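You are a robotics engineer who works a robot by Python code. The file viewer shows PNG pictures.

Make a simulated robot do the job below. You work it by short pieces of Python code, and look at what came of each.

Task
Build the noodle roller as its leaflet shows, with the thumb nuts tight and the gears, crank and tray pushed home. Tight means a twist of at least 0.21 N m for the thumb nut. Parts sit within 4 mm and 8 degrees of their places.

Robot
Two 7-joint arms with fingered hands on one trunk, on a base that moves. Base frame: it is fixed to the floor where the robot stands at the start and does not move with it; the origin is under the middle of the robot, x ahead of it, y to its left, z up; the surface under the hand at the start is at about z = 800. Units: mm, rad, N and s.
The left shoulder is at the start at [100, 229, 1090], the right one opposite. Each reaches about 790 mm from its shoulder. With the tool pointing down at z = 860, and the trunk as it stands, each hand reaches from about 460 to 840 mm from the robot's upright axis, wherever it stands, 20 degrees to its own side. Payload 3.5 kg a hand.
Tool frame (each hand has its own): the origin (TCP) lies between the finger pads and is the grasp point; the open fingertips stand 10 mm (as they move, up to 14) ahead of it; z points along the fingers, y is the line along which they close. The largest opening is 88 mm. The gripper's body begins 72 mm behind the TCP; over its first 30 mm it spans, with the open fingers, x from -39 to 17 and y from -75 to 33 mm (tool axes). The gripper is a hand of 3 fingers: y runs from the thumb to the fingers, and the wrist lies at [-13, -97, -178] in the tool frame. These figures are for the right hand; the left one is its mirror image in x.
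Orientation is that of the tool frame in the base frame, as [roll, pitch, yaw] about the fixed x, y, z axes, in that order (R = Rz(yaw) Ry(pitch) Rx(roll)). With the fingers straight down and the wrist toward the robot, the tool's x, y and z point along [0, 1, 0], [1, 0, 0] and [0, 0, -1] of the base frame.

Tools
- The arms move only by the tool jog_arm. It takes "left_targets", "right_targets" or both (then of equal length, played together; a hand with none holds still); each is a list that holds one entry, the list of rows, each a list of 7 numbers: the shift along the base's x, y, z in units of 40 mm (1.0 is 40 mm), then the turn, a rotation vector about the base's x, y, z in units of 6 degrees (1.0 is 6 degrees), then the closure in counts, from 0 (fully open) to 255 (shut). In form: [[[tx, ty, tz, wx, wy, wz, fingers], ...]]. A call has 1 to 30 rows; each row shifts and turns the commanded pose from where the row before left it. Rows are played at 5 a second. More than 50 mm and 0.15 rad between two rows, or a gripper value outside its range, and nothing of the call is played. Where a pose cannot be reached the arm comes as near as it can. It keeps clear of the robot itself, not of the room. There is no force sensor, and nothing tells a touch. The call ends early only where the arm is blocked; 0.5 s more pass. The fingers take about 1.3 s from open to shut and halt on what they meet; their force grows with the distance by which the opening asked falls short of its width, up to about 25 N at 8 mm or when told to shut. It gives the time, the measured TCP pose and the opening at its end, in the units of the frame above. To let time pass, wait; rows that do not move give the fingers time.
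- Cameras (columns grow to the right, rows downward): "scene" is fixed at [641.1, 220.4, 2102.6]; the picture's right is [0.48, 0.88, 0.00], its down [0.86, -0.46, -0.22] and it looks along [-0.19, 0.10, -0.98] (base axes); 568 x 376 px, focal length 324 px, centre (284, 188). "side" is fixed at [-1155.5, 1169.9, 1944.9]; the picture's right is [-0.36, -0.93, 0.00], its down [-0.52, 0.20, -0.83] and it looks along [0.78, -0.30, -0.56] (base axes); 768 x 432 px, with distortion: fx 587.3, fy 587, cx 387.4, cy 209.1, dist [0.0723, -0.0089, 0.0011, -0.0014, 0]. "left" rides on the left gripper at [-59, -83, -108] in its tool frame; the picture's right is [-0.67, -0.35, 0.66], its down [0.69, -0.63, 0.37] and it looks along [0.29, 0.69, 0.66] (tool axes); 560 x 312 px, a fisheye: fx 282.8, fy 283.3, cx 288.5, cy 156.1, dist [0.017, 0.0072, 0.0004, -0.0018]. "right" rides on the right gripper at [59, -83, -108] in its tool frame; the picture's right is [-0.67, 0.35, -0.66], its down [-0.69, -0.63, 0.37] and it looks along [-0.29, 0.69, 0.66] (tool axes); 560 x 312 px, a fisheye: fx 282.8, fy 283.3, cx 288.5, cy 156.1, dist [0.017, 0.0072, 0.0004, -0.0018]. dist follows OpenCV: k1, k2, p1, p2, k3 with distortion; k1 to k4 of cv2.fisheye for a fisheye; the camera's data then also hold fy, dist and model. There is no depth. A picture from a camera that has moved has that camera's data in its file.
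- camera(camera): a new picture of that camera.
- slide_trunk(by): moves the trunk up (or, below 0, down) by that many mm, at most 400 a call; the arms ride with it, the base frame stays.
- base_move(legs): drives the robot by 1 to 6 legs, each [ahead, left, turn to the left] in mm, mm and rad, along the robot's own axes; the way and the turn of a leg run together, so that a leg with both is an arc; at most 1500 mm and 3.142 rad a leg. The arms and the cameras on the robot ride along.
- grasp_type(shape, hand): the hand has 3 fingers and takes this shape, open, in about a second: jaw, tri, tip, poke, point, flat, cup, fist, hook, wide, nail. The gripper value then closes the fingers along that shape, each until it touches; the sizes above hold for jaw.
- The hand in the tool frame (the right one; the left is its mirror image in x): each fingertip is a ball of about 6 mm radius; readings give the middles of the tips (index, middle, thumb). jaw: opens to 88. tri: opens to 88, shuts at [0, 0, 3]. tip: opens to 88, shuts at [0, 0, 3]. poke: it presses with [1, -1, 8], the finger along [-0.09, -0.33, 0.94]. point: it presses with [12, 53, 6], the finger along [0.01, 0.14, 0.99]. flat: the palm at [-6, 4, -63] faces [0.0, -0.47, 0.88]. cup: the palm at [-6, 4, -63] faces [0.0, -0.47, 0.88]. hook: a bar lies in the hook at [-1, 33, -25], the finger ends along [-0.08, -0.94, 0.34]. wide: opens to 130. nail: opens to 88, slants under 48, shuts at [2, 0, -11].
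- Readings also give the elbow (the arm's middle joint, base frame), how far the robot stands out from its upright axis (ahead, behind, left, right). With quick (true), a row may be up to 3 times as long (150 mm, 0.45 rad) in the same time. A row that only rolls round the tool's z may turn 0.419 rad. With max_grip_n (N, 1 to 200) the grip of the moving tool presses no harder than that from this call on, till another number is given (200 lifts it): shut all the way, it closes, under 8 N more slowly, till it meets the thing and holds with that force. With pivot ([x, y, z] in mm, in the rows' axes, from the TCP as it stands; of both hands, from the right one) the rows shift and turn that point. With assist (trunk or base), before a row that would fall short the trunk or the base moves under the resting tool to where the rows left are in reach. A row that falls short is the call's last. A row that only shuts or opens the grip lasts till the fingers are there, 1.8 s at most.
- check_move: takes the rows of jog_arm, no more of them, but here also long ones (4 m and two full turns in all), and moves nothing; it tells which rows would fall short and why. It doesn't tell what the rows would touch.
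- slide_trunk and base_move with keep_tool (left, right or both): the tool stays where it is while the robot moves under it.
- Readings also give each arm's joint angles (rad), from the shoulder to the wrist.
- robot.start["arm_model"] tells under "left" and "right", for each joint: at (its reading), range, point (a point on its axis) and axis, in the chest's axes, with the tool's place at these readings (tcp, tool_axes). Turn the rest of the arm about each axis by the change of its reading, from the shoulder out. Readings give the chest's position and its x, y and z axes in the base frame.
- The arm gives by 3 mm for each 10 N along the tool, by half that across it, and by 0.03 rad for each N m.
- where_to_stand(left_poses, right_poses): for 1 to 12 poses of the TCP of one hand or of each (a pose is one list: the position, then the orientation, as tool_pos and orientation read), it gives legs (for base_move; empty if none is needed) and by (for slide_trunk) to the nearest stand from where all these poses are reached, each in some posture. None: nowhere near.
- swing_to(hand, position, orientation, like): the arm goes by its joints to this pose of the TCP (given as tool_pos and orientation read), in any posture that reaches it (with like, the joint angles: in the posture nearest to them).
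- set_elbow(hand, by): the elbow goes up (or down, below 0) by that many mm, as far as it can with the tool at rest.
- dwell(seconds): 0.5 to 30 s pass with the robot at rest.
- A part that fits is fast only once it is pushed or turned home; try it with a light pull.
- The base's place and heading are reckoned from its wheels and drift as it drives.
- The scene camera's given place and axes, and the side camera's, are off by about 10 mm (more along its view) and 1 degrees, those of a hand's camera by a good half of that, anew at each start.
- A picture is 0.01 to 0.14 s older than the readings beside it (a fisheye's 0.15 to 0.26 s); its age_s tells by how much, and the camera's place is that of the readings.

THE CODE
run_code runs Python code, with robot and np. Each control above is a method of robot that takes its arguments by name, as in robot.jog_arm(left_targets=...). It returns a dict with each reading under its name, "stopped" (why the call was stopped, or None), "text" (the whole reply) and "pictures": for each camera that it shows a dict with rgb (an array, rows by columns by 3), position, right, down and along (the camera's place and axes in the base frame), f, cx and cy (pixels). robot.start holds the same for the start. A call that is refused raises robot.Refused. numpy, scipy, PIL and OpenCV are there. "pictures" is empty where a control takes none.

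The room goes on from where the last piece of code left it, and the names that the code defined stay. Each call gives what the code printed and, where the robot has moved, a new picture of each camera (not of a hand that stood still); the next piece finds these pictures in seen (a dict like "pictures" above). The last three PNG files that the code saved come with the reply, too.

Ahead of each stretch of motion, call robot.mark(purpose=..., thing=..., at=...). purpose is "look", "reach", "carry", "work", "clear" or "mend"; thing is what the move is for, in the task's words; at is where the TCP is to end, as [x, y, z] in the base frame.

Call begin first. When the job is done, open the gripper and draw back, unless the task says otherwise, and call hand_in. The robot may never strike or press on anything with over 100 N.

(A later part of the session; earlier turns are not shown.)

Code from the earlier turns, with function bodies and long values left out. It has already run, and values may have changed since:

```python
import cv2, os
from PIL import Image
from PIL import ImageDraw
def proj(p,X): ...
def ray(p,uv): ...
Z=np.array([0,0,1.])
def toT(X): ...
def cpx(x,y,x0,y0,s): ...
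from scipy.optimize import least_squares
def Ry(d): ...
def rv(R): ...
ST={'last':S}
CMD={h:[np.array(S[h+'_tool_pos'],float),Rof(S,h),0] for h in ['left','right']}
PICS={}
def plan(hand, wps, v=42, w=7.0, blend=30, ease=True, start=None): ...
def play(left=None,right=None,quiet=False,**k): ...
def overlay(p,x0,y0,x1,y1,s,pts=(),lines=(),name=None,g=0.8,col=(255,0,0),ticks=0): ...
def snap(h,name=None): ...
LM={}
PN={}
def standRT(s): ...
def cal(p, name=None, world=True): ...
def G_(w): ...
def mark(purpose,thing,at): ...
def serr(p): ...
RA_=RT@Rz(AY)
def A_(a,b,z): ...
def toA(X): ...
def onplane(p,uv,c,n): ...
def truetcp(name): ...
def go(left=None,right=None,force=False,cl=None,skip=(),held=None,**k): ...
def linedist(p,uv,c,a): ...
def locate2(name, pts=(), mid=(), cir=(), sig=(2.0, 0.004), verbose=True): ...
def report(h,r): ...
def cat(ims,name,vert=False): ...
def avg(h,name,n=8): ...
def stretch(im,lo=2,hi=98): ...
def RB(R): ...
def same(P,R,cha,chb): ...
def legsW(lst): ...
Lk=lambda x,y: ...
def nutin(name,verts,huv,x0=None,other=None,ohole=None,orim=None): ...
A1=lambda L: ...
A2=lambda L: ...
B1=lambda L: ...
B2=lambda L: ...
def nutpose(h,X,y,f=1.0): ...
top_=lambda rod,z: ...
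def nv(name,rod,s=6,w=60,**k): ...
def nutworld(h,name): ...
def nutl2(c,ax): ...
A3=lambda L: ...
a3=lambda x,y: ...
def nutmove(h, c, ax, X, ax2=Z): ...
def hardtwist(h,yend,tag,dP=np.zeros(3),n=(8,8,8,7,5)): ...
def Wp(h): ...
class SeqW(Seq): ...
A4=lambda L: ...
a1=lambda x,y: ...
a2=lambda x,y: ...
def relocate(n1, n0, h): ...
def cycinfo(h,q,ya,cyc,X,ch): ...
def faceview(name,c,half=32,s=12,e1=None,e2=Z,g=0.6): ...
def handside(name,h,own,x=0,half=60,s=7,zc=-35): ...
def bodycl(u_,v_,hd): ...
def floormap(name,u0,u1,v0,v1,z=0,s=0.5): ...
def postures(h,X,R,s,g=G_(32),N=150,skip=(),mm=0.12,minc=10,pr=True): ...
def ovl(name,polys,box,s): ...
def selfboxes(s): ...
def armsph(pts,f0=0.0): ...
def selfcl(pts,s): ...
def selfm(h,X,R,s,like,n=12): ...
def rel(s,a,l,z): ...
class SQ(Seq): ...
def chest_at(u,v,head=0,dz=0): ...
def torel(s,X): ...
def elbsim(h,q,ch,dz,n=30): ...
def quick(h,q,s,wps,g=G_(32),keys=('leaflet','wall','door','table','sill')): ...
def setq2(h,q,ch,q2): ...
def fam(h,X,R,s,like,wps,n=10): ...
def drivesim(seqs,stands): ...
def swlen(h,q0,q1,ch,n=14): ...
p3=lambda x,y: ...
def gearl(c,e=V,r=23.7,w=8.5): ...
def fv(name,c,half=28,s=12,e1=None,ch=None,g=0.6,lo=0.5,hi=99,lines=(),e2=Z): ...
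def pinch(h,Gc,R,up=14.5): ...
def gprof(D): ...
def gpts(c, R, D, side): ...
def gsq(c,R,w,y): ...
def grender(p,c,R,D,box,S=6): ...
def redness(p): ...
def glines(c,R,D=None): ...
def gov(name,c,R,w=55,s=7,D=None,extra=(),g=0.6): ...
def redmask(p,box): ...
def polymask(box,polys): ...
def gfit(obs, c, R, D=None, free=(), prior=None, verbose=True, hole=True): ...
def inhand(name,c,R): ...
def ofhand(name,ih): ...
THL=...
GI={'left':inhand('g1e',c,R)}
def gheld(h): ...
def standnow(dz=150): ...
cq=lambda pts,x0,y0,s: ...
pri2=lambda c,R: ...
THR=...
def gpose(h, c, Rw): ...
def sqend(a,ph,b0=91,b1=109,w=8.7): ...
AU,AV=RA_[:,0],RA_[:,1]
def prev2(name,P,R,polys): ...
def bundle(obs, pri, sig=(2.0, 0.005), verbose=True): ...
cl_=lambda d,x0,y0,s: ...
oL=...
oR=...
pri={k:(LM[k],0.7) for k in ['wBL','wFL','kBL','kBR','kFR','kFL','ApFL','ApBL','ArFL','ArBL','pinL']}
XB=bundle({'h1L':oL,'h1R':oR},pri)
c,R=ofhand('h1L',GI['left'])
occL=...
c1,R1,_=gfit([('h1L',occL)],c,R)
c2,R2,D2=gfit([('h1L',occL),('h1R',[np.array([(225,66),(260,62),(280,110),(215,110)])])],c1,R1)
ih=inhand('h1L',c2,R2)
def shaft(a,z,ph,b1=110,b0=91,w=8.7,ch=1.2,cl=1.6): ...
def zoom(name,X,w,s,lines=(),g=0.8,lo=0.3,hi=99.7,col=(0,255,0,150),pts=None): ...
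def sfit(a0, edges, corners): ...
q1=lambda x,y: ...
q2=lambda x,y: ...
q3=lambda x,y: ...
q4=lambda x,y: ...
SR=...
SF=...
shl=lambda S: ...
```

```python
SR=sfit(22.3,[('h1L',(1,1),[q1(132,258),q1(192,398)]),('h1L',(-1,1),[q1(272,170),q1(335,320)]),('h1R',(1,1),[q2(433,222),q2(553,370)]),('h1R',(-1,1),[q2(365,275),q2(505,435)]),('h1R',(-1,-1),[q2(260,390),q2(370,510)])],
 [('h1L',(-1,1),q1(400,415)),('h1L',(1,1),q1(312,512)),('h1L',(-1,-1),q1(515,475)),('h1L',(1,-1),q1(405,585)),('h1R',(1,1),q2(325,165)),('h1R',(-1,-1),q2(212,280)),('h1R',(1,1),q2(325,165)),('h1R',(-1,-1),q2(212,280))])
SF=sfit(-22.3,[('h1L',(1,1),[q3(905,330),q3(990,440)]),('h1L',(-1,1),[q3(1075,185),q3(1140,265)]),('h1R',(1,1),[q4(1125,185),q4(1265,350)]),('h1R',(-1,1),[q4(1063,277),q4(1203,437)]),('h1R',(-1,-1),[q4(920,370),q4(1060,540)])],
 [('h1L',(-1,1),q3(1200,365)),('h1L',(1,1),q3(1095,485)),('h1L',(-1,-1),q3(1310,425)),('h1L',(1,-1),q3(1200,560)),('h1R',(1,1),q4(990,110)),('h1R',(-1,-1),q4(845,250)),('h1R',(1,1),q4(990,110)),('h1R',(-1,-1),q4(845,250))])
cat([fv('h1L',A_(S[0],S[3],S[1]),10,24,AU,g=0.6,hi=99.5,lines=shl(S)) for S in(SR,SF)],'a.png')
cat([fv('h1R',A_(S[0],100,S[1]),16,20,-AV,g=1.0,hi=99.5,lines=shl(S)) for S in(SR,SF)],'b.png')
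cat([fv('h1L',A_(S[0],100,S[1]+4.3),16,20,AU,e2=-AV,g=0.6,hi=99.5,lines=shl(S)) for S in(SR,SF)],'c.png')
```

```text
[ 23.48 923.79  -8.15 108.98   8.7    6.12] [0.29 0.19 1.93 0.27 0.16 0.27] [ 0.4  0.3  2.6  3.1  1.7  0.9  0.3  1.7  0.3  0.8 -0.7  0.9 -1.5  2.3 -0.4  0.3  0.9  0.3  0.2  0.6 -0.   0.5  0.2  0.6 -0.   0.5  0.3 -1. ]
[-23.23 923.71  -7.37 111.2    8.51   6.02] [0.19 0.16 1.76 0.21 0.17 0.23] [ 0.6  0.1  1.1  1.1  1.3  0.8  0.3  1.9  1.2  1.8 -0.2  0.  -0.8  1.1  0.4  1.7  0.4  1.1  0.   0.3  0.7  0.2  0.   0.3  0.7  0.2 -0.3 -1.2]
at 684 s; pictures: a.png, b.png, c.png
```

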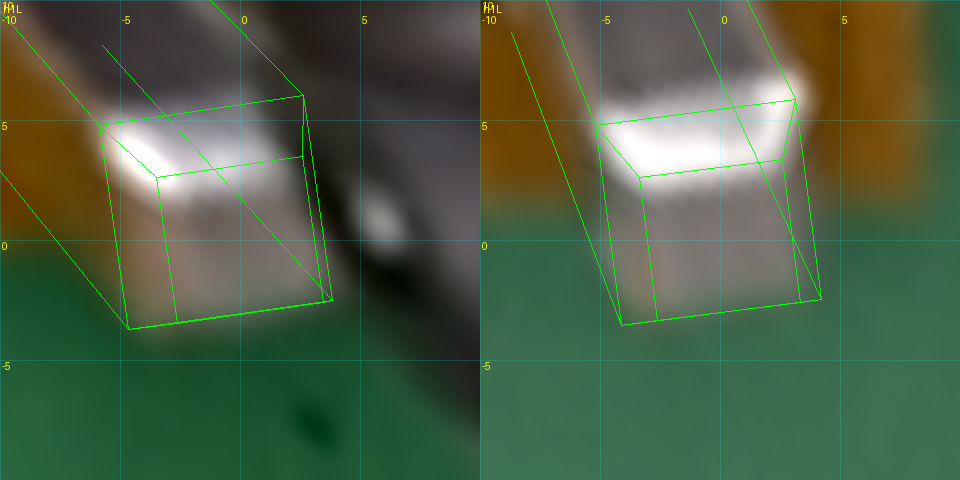

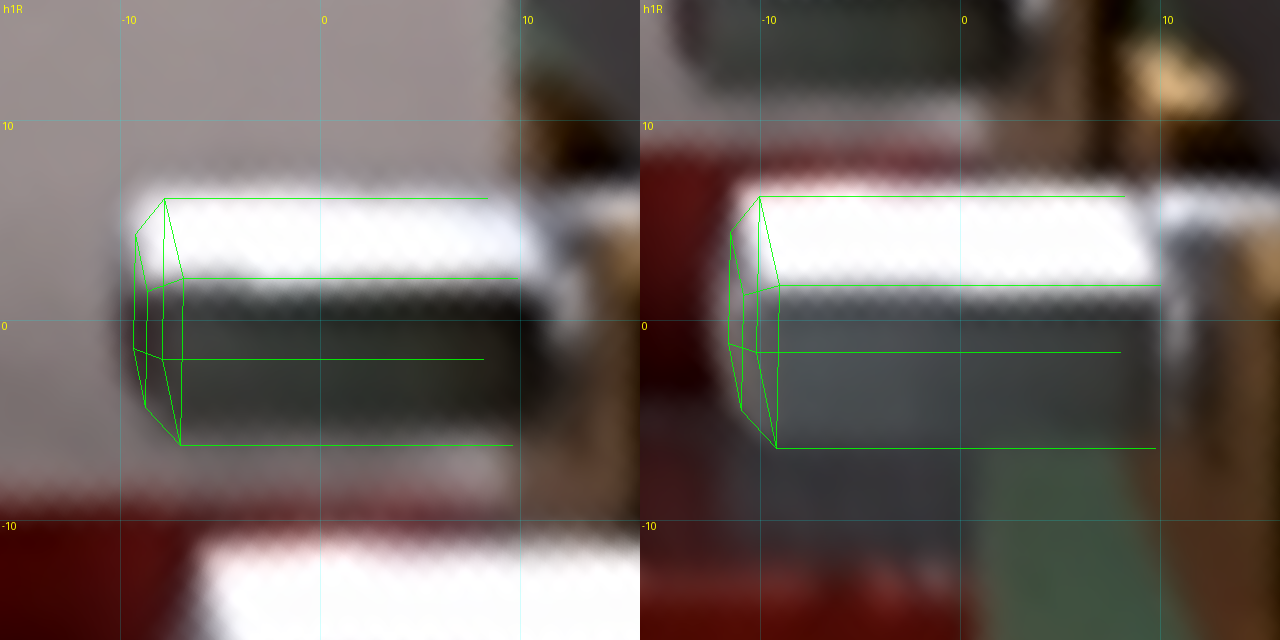

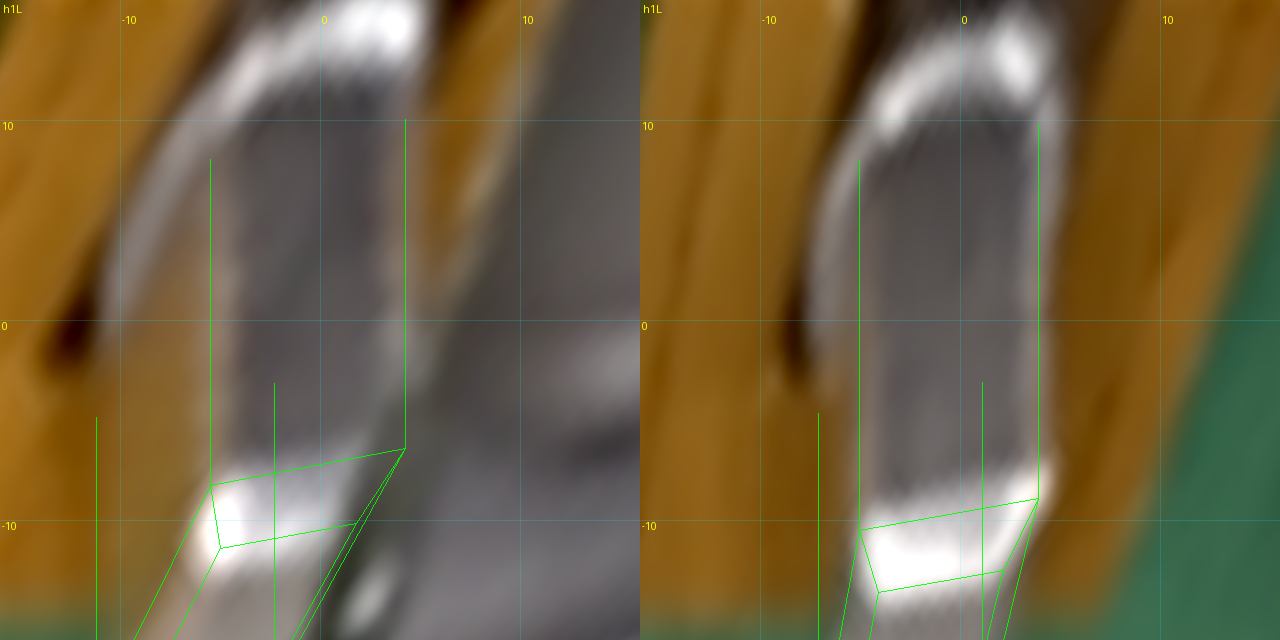

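```python
GI['left']=inhand('h1L',c2,R2)
cat([fv('h1R',A_(16,150,945),45,11,-AV,g=0.7,lines=glines(c2,R2))],'a.png');print(toA(c2))
```

```text
[ 22.86973877 158.84741583 923.97494939]
at 684 s; pictures: a.png
```

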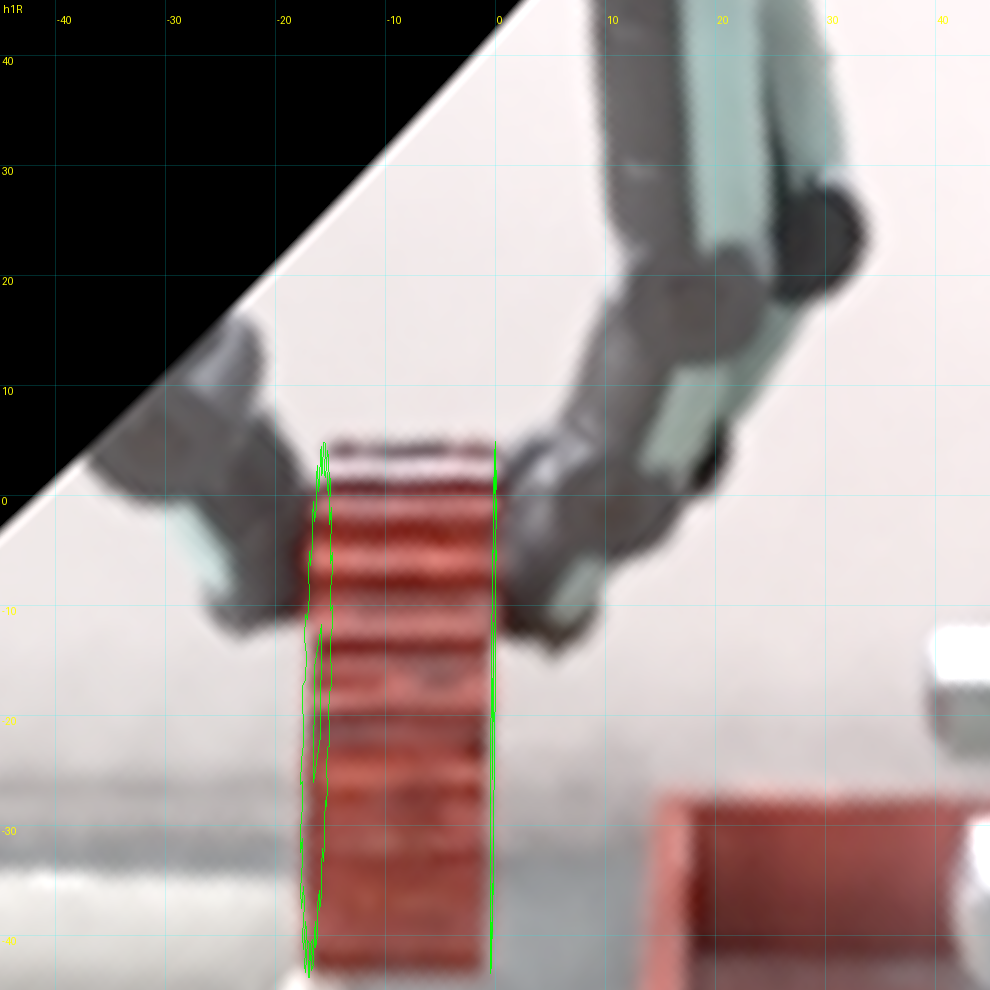

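```python
def gcmd(h,name,ct,Rt_,ih=None):
    # command pose that takes the held gear (as measured in picture name, when CMD was PICS[name]['cmd']) to ct,Rt_
    Pt,Rt=truetcp(name);ci,Ri=ih or GI[h];Rn=Rt_@Ri.T;Pn=ct-Rn@ci;Rs=standRT(ST['stand'])[0];P0_,R0_=PICS[name]['cmd']
    return P0_+Rs.T@(Pn-Pt),Rs.T@(Rn@Rt.T)@Rs@R0_
def look(tag,hs=('left','right'),n=8,s=0.5):
    r=robot.dwell(seconds=s);ST['last']=r
    for h in hs:
        nm=tag+h[0].upper();snap(h,nm);avg(h,nm,n);PICS[nm]['cmd']=(CMD[h][0].copy(),CMD[h][1].copy())
    serr(PICS[tag+hs[0][0].upper()])
PICS['h1L']['cmd']=(CMD['left'][0].copy(),CMD['left'][1].copy())
SRc=lambda b:A_(23.2,b,924.0);RsR=RA_@Ry(-8)
P,R=gcmd('left','h1L',SRc(109.5+3+8),RsR)
ps=plan('left',[(P+RB(RA_)[:,1]*8,R,None),(P,R,None)],v=20,blend=5)
r=go(left=ps,force=True,quiet=True)
look('h2')
relocate('h2L','h1L','left');relocate('h2R','h1R','right')
c,R=ofhand('h2L',GI['left']);print(toA(c).round(2))
cat([gov('h2L',c,R,w=55,s=7,extra=shl(SR)+shl(SF)),gov('h2R',c,R,w=35,s=11,extra=shl(SR)+shl(SF))],'a.png')
```

```text
left ok rows 3 min margin 0.69 j2 row 2 err 0.1 camgap 87 max dq 0.06 elbow zmin 1039 end elb [ 228.  508. 1039.] q [ 0.83  0.28 -0.46  1.36  1.38 -1.43 -0.62]
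  clear: [('pinL', (7, 'fing', 2)), ('capL', (9, 'fing', 2)), ('nutBL', (14, 'fing', 2)), ('frameL', (17, 'fing', 2))]
left settled [510.4 248.3 941.6] err [-0.   1.4  1.9] [-0.27 -0.04  0.03]
n 11 med res 0.32 dP [-1.15  0.18  0.23] drot [ 0.09 -0.21  0.23] sd 0.655
PN [ 0.5 30.8  9.4] [ 1.06 -5.36 -4.87]
n 91 med res 0.07 dP [ 0.12 -0.25  0.02] drot [ 0.01  0.04 -0.02] sd 0.007
PN [ 0.1  0.2 -1.6] [-0.21 -0.14  0.12]
[ 21.79 159.08 924.22]
at 685 s; pictures: scene, left, side, a.png
```

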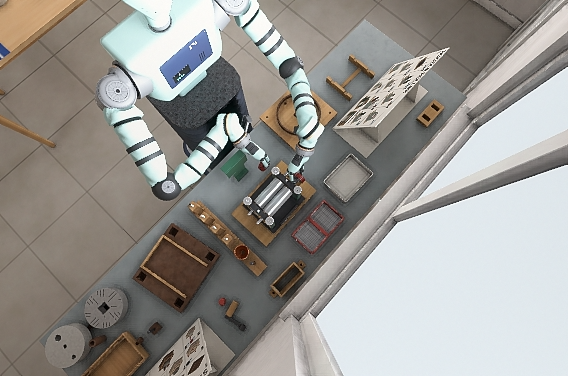

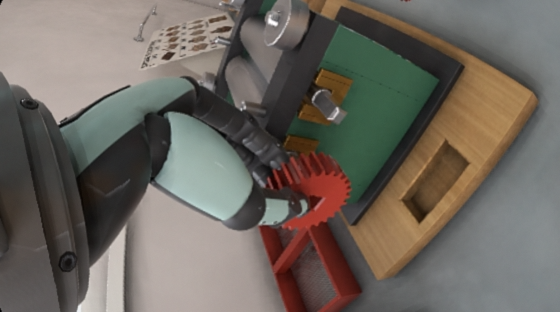

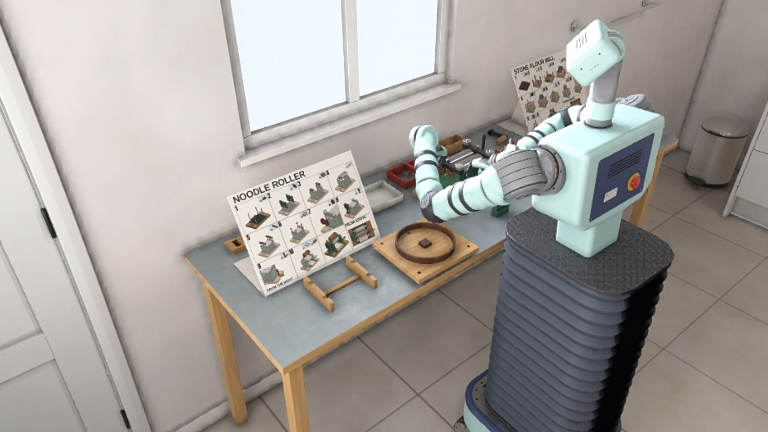

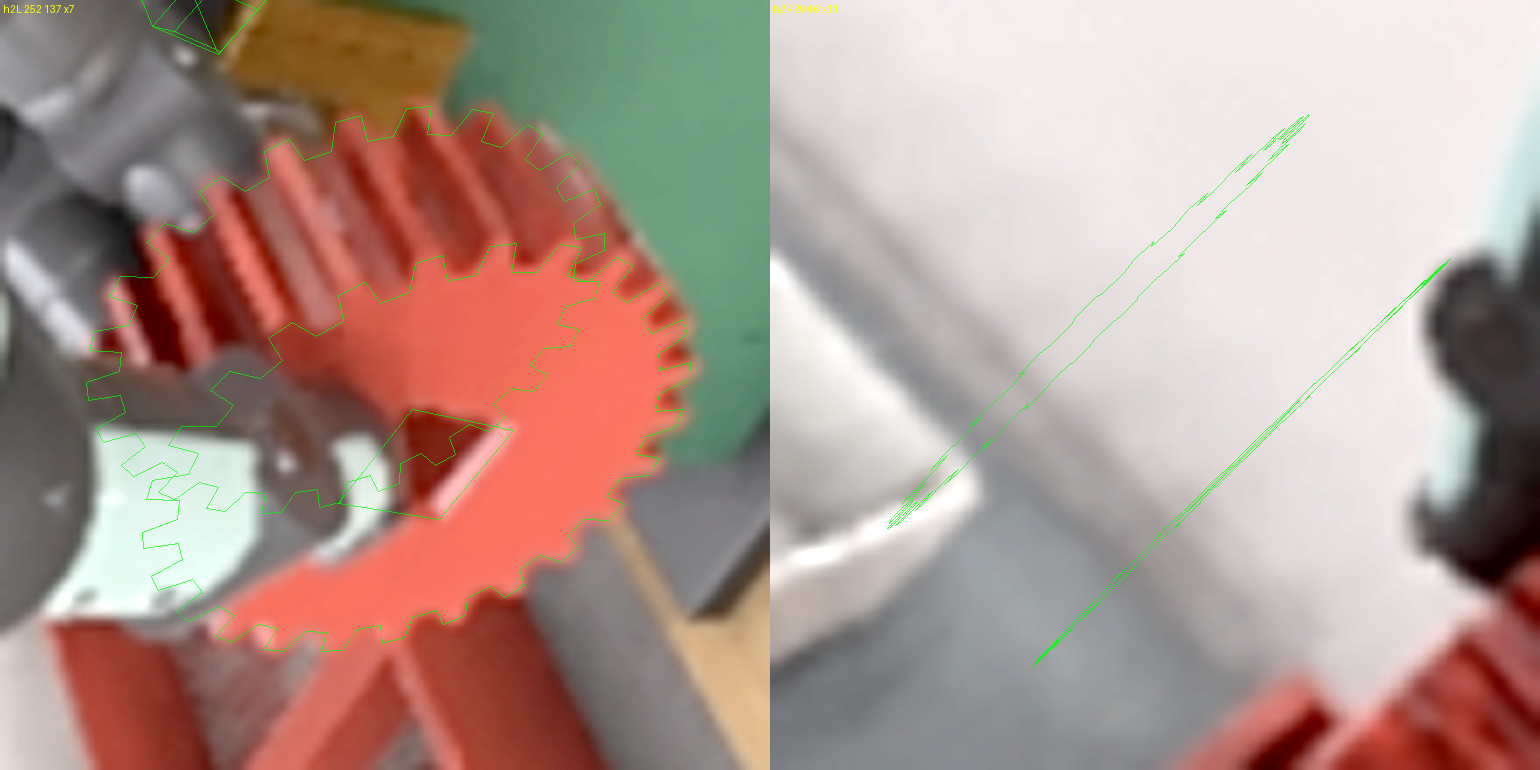

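```python
PN['h2L']=PN['h1L'].copy()
def warpmatch(n0,n1,X,nrm,half=7,uv0=None,srch=5):
    # match the patch about X (plane normal nrm) from picture n0 into n1; returns uv in n1
    p0,p1=cal(n0),cal(n1);u1=proj(p1,X)[0];S=4;g=np.arange(-half*S,half*S+1)/S
    uv=u1+np.stack(np.meshgrid(g,g),-1).reshape(-1,2);d=ray(p1,uv);Y=p1['position']+d*(((X-p1['position'])@nrm)/(d@nrm))[:,None]
    m=proj(p0,Y).reshape(len(g),len(g),2).astype(np.float32);lg=lambda a:np.log(a.astype(np.float32)+10)
    tp=cv2.remap(lg(p0['rgb']),m[...,0],m[...,1],cv2.INTER_CUBIC)
    g2=np.arange(-(half+srch)*S,(half+srch)*S+1)/S;m2=(u1+np.stack(np.meshgrid(g2,g2),-1)).astype(np.float32)
    im=cv2.remap(lg(p1['rgb']),m2[...,0],m2[...,1],cv2.INTER_CUBIC);cc=cv2.matchTemplate(im,tp,cv2.TM_CCOEFF_NORMED);y,x=np.unravel_index(cc.argmax(),cc.shape)
    return u1+(np.array([x,y])-srch*S)/S,cc.max()
def reg(n0,n1,pts,thr=0.85,it=2):
    for i in range(it):
        ob=[]
        for k,(X,nrm) in pts.items():
            uv=proj(cal(n1),X)[0]
            if not(8<uv[0]<552 and 8<uv[1]<304): continue
            uv,sc=warpmatch(n0,n1,X,nrm)
            if sc>thr: ob.append((X,uv,1.0,k))
        locate2(n1,pts=[o[:3] for o in ob],sig=(2.0,0.005),verbose=(i==it-1))
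    print([o[3] for o in ob])
XB['tFe']=A_(SF[0],SF[3],SF[1]+2);XB['bR']=np.ravel(onplane(cal('h1L'),cpx(564,546,190,0,5),XB['bF'],AV));XB['bF2']=np.ravel(onplane(cal('h1L'),cpx(611,225,190,0,5),XB['bF'],AV))
RP={k:(XB[k],Z) for k in['wBL','wFL','kBL','kBR','kFR','kFL','ApFL']};RP.update({k:(XB[k],AV) for k in['fb','ft','bF','bR','bF2','tFe','pinL']})
reg('h1L','h2L',RP)
c,R=ofhand('h2L',GI['left']);print(toA(c).round(2))
cat([gov('h2L',c,R,w=55,s=7,extra=shl(SR)+shl(SF)),gov('h2R',c,R,w=35,s=11,extra=shl(SR)+shl(SF))],'a.png')
```

```text
locate h2L [-0.2  0.8  0.4] [-0.16  0.05 -0.12] [ 0.5  0.4  0.3  0.1 -0.3 -0.  -0.2  0.2  0.1 -0.2 -0.5 -0.5  0.3  0.3 -0.4  0.   0.1 -0.   0.3 -0.3  0.1 -0.  -0.2  0.2]
['wBL', 'wFL', 'kBL', 'kBR', 'kFR', 'kFL', 'ApFL', 'fb', 'bF', 'bR', 'bF2', 'tFe']
[ 23.05 120.82 924.67]
at 685 s; pictures: a.png
```

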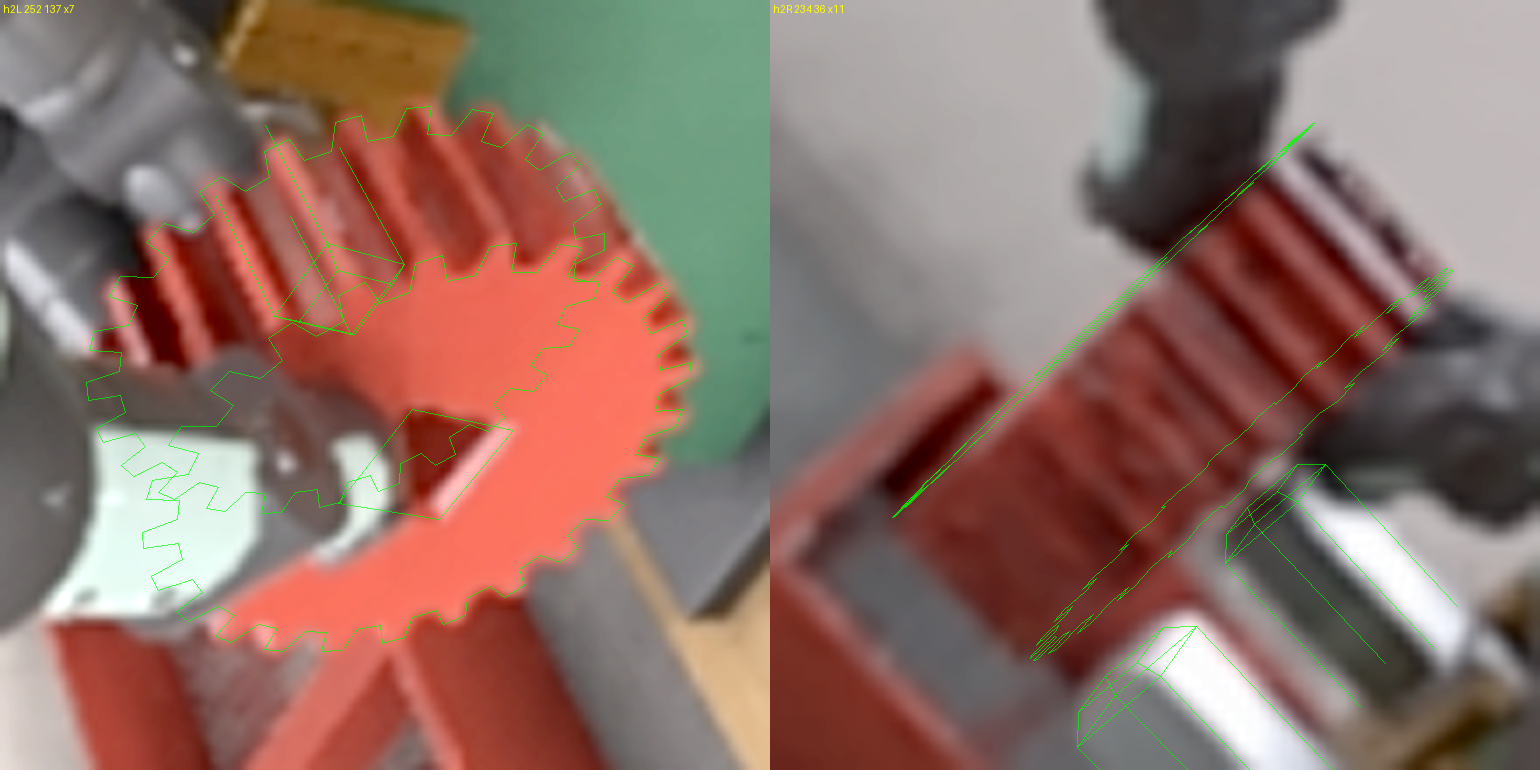

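```python
h='left';Rs=standRT(8)[0];bU,bV=Rs.T@AU,Rs.T@AV
P,R,g=CMD[h];P1=P+bU*0.3-Z*0.6
mark('work','gear',P1-bV*22)
r=play(left=[(P1-bV*d,R,g) for d in(2.0,4.0,5.8,7.3)],quiet=True);report(h,r)
look('h3')
PN['h3L']=PN['h2L'].copy();reg('h1L','h3L',RP);relocate('h3R','h1R','right')
c,R=ofhand('h3L',GI['left']);print(toA(c).round(2))
cat([gov('h3L',c,R,w=55,s=7,extra=shl(SF)),gov('h3R',c,R,w=35,s=11,extra=shl(SR)+shl(SF))],'a.png')
```

```text
t 686.6 err [-0.2  0.8  2.1] rz 0.10 w 12.7 tips x [-5.2  9.7 -1. ] (array([2.9, 1.4]), 11.3) q [ 0.84  0.28 -0.47  1.36  1.38 -1.42 -0.61] None
left settled [511.7 241.2 941.4] err [0.8 1.5 2.3] [-0.24 -0.12  0.06]
locate h3L [-0.6  1.3  0.5] [-0.09 -0.01 -0.09] [ 0.9  0.8  0.8  0.5 -0.3 -0.5 -0.  -0.  -0.3 -0.  -0.5 -0.5  0.3  0.5 -0.3 -0.3 -0.  -0.1 -0.3  0.2  0.2 -0.3]
['wBL', 'wFL', 'kBL', 'kBR', 'kFR', 'kFL', 'ApFL', 'fb', 'bF', 'bF2', 'tFe']
n 90 med res 0.06 dP [-0.   -0.41  0.07] drot [ 0.02  0.02 -0.01] sd 0.005
PN [-0.  -0.  -1.7] [-0.24 -0.13  0.11]
[ 23.63 114.07 924.58]
at 687 s; pictures: scene, right, left, side, a.png
```

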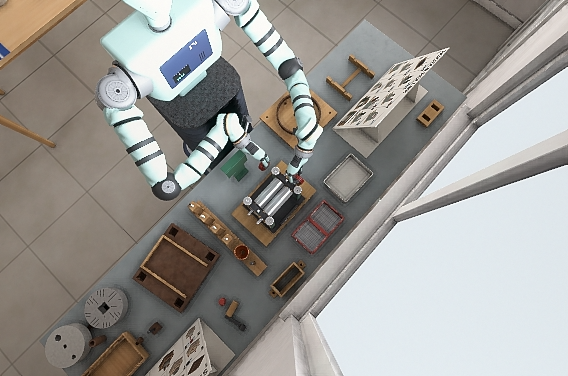

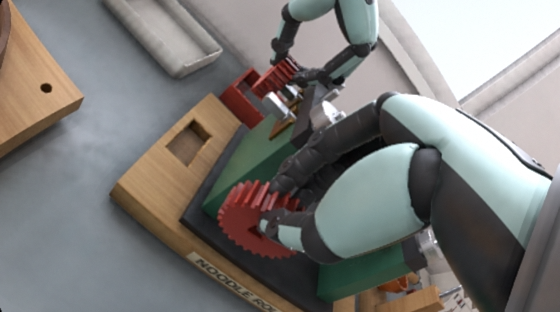

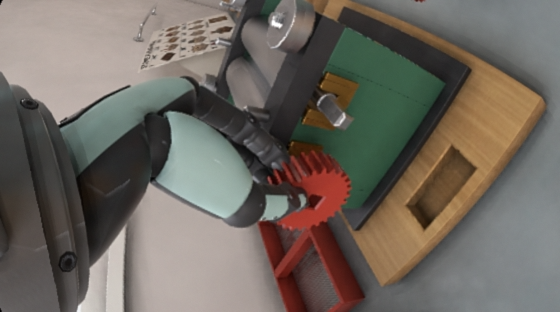

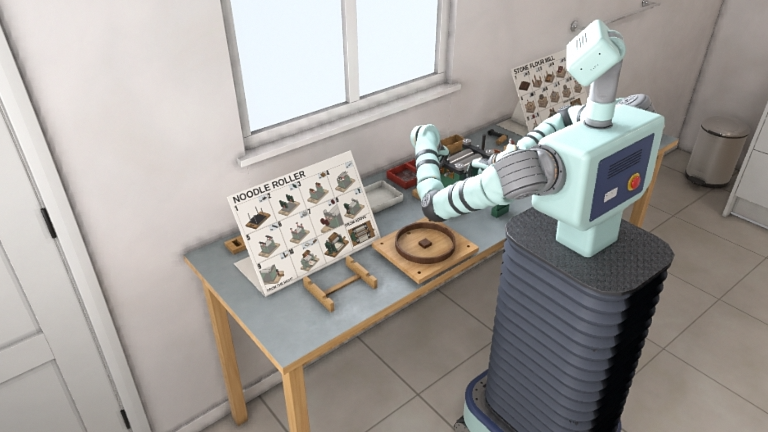

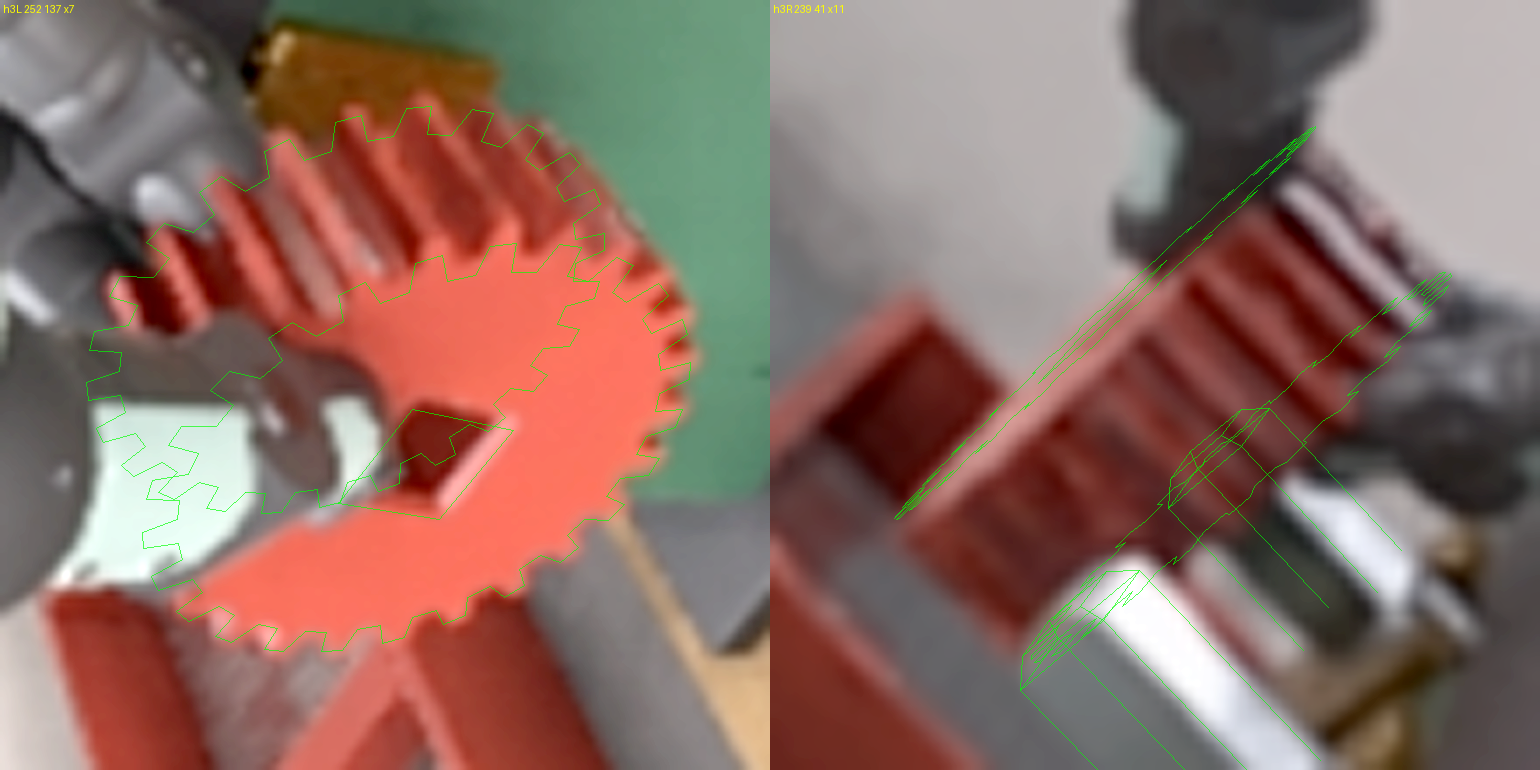

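```python
for n in['g1e','s7L','s8L','h1L','h2L','h3L']: r=PICS[n]['r'];print(n,r['time_s'],r['left_width'],r['left_fingertips'],'|',r['right_width'],r['right_fingertips'])
cat([Image.fromarray(PICS[n]['rgb'][150:285,200:340]).resize((490,472),Image.LANCZOS) for n in('s8R','h1R','h3R')],'a.png')
occL3=[cq([(0,260),(100,320),(240,305),(330,335),(400,380),(410,480),(330,540),(170,600),(200,640),(560,620),(620,770),(0,770)],252,137,7)]
occR3=[np.array([(225,60),(243,62),(250,70),(262,88),(275,85),(300,70),(300,130),(215,130)])]
c3,R3,_=gfit([('h3L',occL3),('h3R',occR3)],c,R);print(toA(c3).round(2))
cat([gov('h3L',c3,R3,w=55,s=7),gov('h3R',c3,R3,w=35,s=11,extra=shl(SR))],'b.png')
cat([fv('h3R',A_(16,110,935),40,12,-AV,g=0.7)],'c.png')
```

```text
g1e 651.6 16.3 [[-5.4, 11.4, 3.0], [9.6, 13.2, 1.5], [-0.3, -12.1, 1.7]] | 33.9 [[5.6, 21.7, 3.5], [-8.8, 21.8, 2.5], [0.5, -22.9, 2.0]]
s7L 658.6 16.0 [[-5.4, 11.4, 3.0], [9.6, 13.2, 1.5], [-0.1, -11.0, 1.7]] | 33.9 [[5.6, 21.7, 3.5], [-8.8, 21.8, 2.5], [0.5, -22.9, 2.0]]
s8L 680.6 15.7 [[-4.3, 11.1, 3.2], [9.1, 12.6, 1.5], [0.0, -12.1, 2.3]] | 15.9 [[5.2, 11.7, 3.0], [-9.0, 13.5, 2.4], [1.0, -12.2, 1.6]]
h1L 683.9 14.5 [[-5.3, 10.7, 3.6], [9.1, 12.6, 1.5], [0.0, -12.1, 2.3]] | 12.8 [[5.2, 11.7, 3.0], [-10.1, 12.2, 2.6], [0.3, -12.2, 2.3]]
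h2L 685.4 14.4 [[-4.4, 12.4, 2.8], [9.1, 12.6, 1.5], [0.0, -12.1, 2.3]] | 12.8 [[5.2, 11.7, 3.0], [-10.1, 12.2, 2.6], [0.3, -12.2, 2.3]]
h3L 687.1 12.2 [[-5.2, 9.3, 2.4], [8.9, 10.8, 1.8], [-1.0, -9.2, 1.0]] | 9.2 [[4.7, 9.2, 2.0], [-8.9, 10.4, 3.2], [0.7, -8.4, 2.3]]
gfit c [517.92 236.61 920.21] rot(u,v,z) [ 4.6 -7.1 10.6] sd [0.07 0.09 0.1  0.11 0.08 0.13] cost 237.5 {}
[ 26.02 109.69 920.21]
at 687 s; pictures: a.png, b.png, c.png
```

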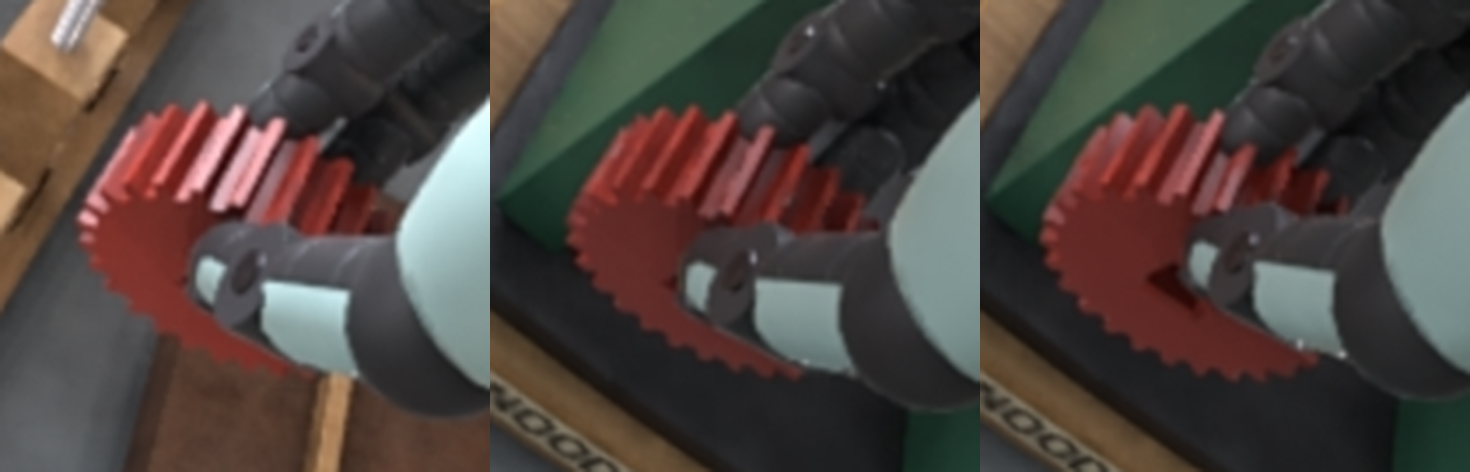

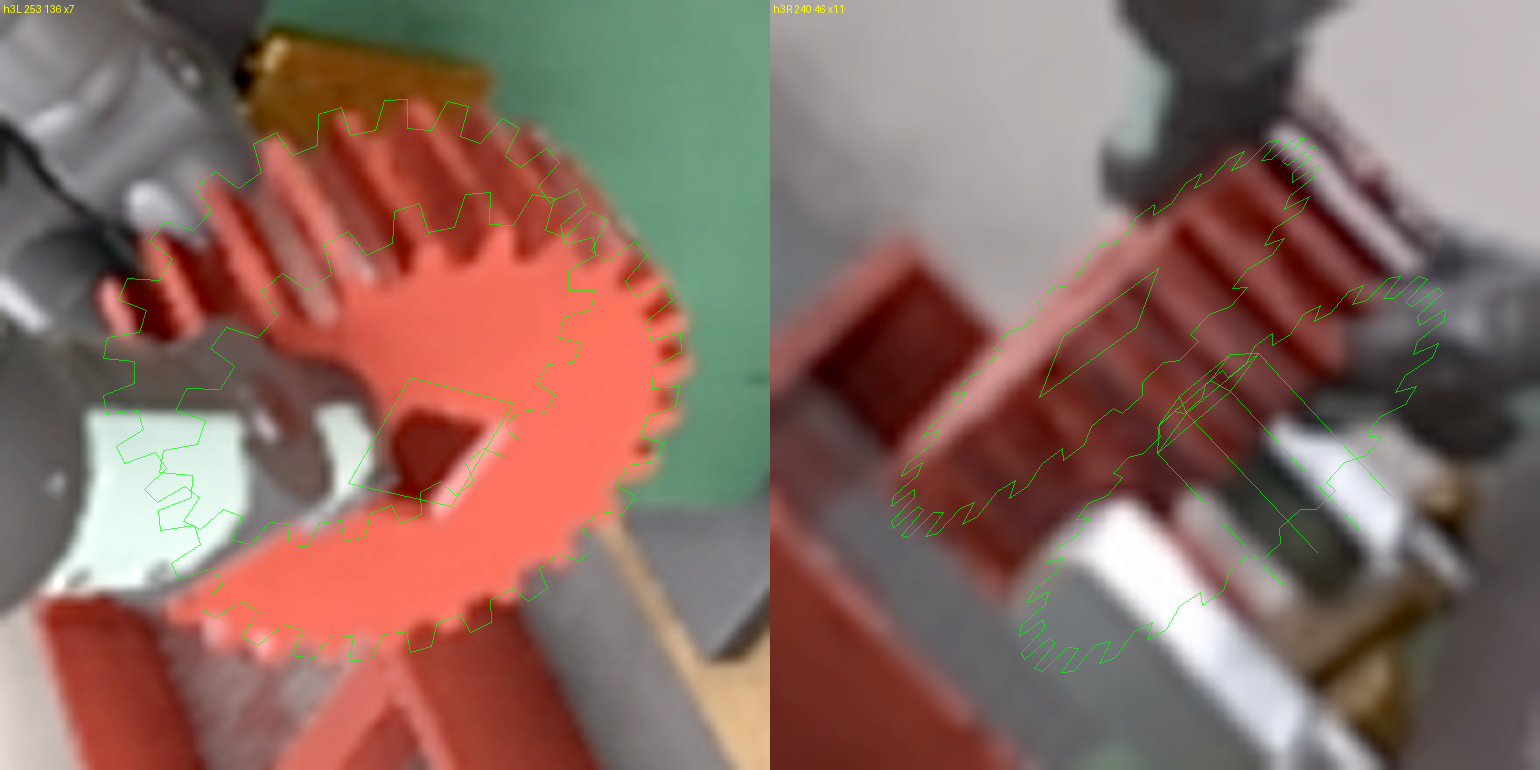

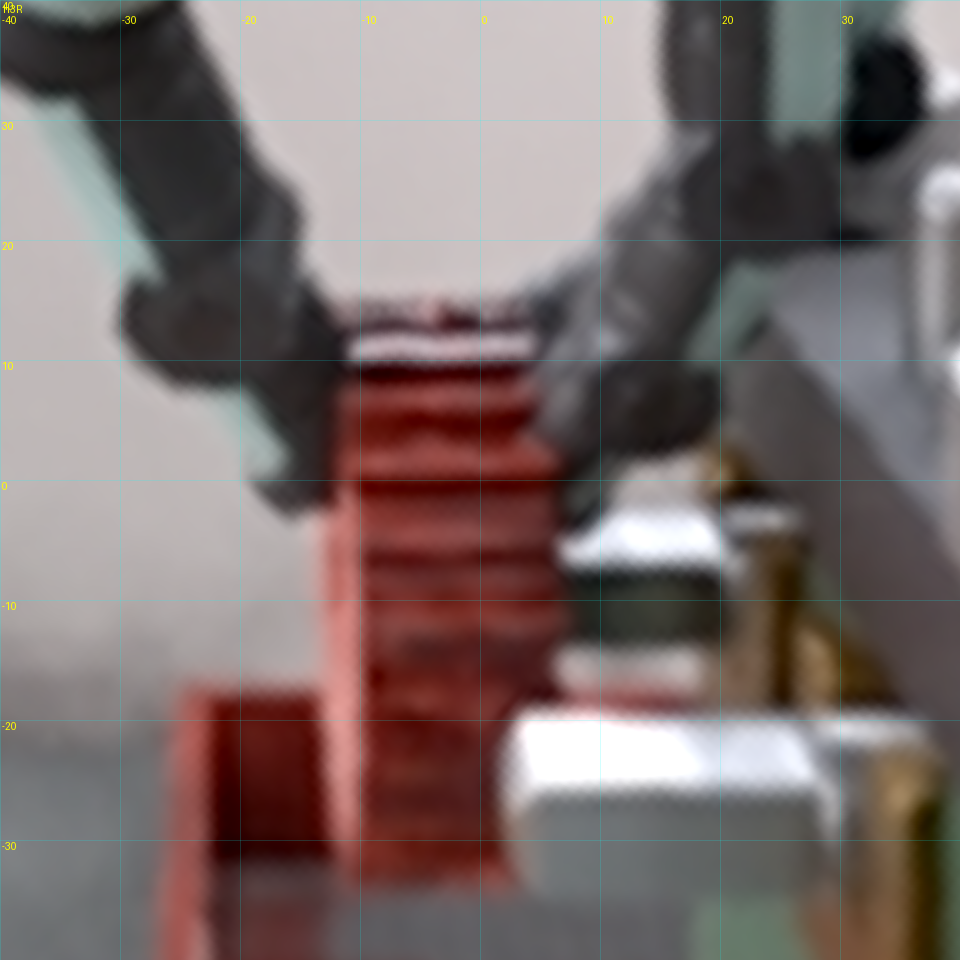

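```python
print(CMD['left'][2],CMD['right'][2],G_(6)); print(ST['last']['text'])
print(robot.start['text'][:3000])
```

```text
237.61363636363635 237.61363636363635 237.61363636363635
time_s: 687.1
left_tool_pos: [393.3, 358.2, 941.3]
left_orientation: [3.092, -0.36, 0.316]
left_width: 12.2
left_shape: jaw
left_fingertips: [[-5.2, 9.3, 2.4], [8.9, 10.8, 1.8], [-1.0, -9.2, 1.0]]
left_joint angles: [0.84, 0.281, -0.468, 1.361, 1.375, -1.422, -0.609]
left_elbow: [46.9, 532.0, 1040.5]
right_tool_pos: [274.3, 280.9, 928.9]
right_orientation: [2.87, 0.0, 1.864]
right_width: 9.2
right_shape: jaw
right_fingertips: [[4.7, 9.2, 2.0], [-8.9, 10.4, 3.2], [0.7, -8.4, 2.3]]
right_joint angles: [1.084, 0.571, -1.431, 2.087, 0.812, -2.025, 2.384]
right_elbow: [237.8, -44.8, 1106.9]
trunk travel left (down, up): [-305.0, 149.0]
robot x, y, heading: [-142.6, 193.5, 0.274]
stands out: [579.0, 254.0, 348.0, 387.0]
chest position: [-150.0, 191.9, 1230.5]
chest axes: [[0.9611, 0.269, -0.0632], [-0.2695, 0.963, 0.0], [0.0609, 0.017, 0.998]]
time_s: 0.0
left_tool_pos: [214.6, 562.6, 1094.4]
left_orientation: [-3.14, 0.002, 1.57]
left_width: 87.9
left_shape: jaw
left_fingertips: [[-4.3, 49.4, 2.0], [8.6, 50.2, 2.9], [0.5, -49.7, 1.3]]
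left_joint angles: [2.597, 0.852, 1.368, 1.89, 0.48, 2.248, 0.089]
left_elbow: [279.8, 340.6, 1305.5]
right_tool_pos: [442.6, -316.3, 1039.4]
right_orientation: [-3.14, 0.0, 1.572]
right_width: 87.5
right_shape: jaw
right_fingertips: [[5.4, 49.0, 1.9], [-8.3, 49.4, 3.3], [-0.2, -49.9, 1.0]]
right_joint angles: [1.346, 1.953, -0.668, 2.281, -1.934, 1.459, -2.691]
right_elbow: [130.0, -517.0, 1178.0]
trunk travel left (down, up): [-150.0, 305.0]
robot x, y, heading: [-1.9, 1.0, -0.001]
stands out: [507.0, 234.0, 625.0, 592.0]
chest position: [45.5, 1.4, 1067.1]
chest axes: [[0.9697, 0.0, -0.2444], [0.0, 1.0, 0.0], [0.2444, 0.0, 0.9697]]
at 687 s; pictures: none, as the robot has not moved
```

```python
THR3=[[np.array([200+x/3.5,150+y/3.5]) for x,y in[(490,200),(370,205),(330,215),(290,195),(235,200),(205,235),(200,280),(230,320),(290,345),(340,370),(400,410),(490,420)]]]
ih=GI['right']
for n,oc in(('h1R',THR),('h2R',THR),('h3R',THR3)):
    c,R,_=gfit([(n,oc)],*ofhand(n,ih),verbose=True);ih=inhand(n,c,R);F=np.array(PICS[n]['r']['right_fingertips'])
    print(n,ih[0].round(2),np.degrees(rv(ih[1]@GI['right'][1].T)).round(1),'tips in gear',((F-ih[0])@ih[1]).round(1).tolist())
ihR3=ih
c3,R3,_=gfit([('h3L',occL3)],*ofhand('h3L',GI['left']));print(toA(c3).round(2));ih=inhand('h3L',c3,R3);F=np.array(PICS['h3L']['r']['left_fingertips']);print(((F-ih[0])@ih[1]).round(1).tolist())
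cat([gov('h3R',c,R,w=55,s=7),gov('h3L',c3,R3,w=55,s=7)],'a.png');cat([gov('h3R',c3,R3,w=35,s=11,extra=shl(SR))],'b.png')
```

```text
gfit c [379.2  196.27 910.75] rot(u,v,z) [-23.8  -2.1  87.4] sd [0.03 0.13 0.2  0.08 0.06 0.08] cost 43.5 {}
h1R [-4.72 -0.38 18.03] [-1.4  1.6 -0.2] tips in gear [[5.9, -12.4, 16.8], [-9.1, -12.7, 13.4], [1.2, 11.5, 16.7]]
gfit c [379.48 195.99 910.72] rot(u,v,z) [-23.3  -2.2  87.8] sd [0.04 0.12 0.21 0.07 0.07 0.08] cost 52.0 {}
h2R [-4.75 -0.23 18.13] [-1.1  2.  -0.5] tips in gear [[5.9, -12.3, 16.9], [-9.1, -12.5, 13.7], [1.4, 11.7, 16.7]]
gfit c [378.12 197.21 909.13] rot(u,v,z) [-16.4  -3.6  89.6] sd [0.04 0.12 0.21 0.08 0.07 0.08] cost 92.0 {}
h3R [-3.39 -1.87 19.37] [ 2.5  7.4 -0.5] tips in gear [[5.2, -10.3, 18.9], [-8.1, -11.3, 15.8], [1.8, 7.3, 17.1]]
gfit c [512.97 243.56 926.99] rot(u,v,z) [ -2.7 -11.4   7.5] sd [0.15 0.25 0.24 0.14 0.1  0.14] cost 92.5 {}
[ 21.16 116.71 926.99]
[[-4.8, -10.1, 11.7], [8.7, -13.3, 14.6], [1.3, 7.8, 13.6]]
at 687 s; pictures: a.png, b.png
```

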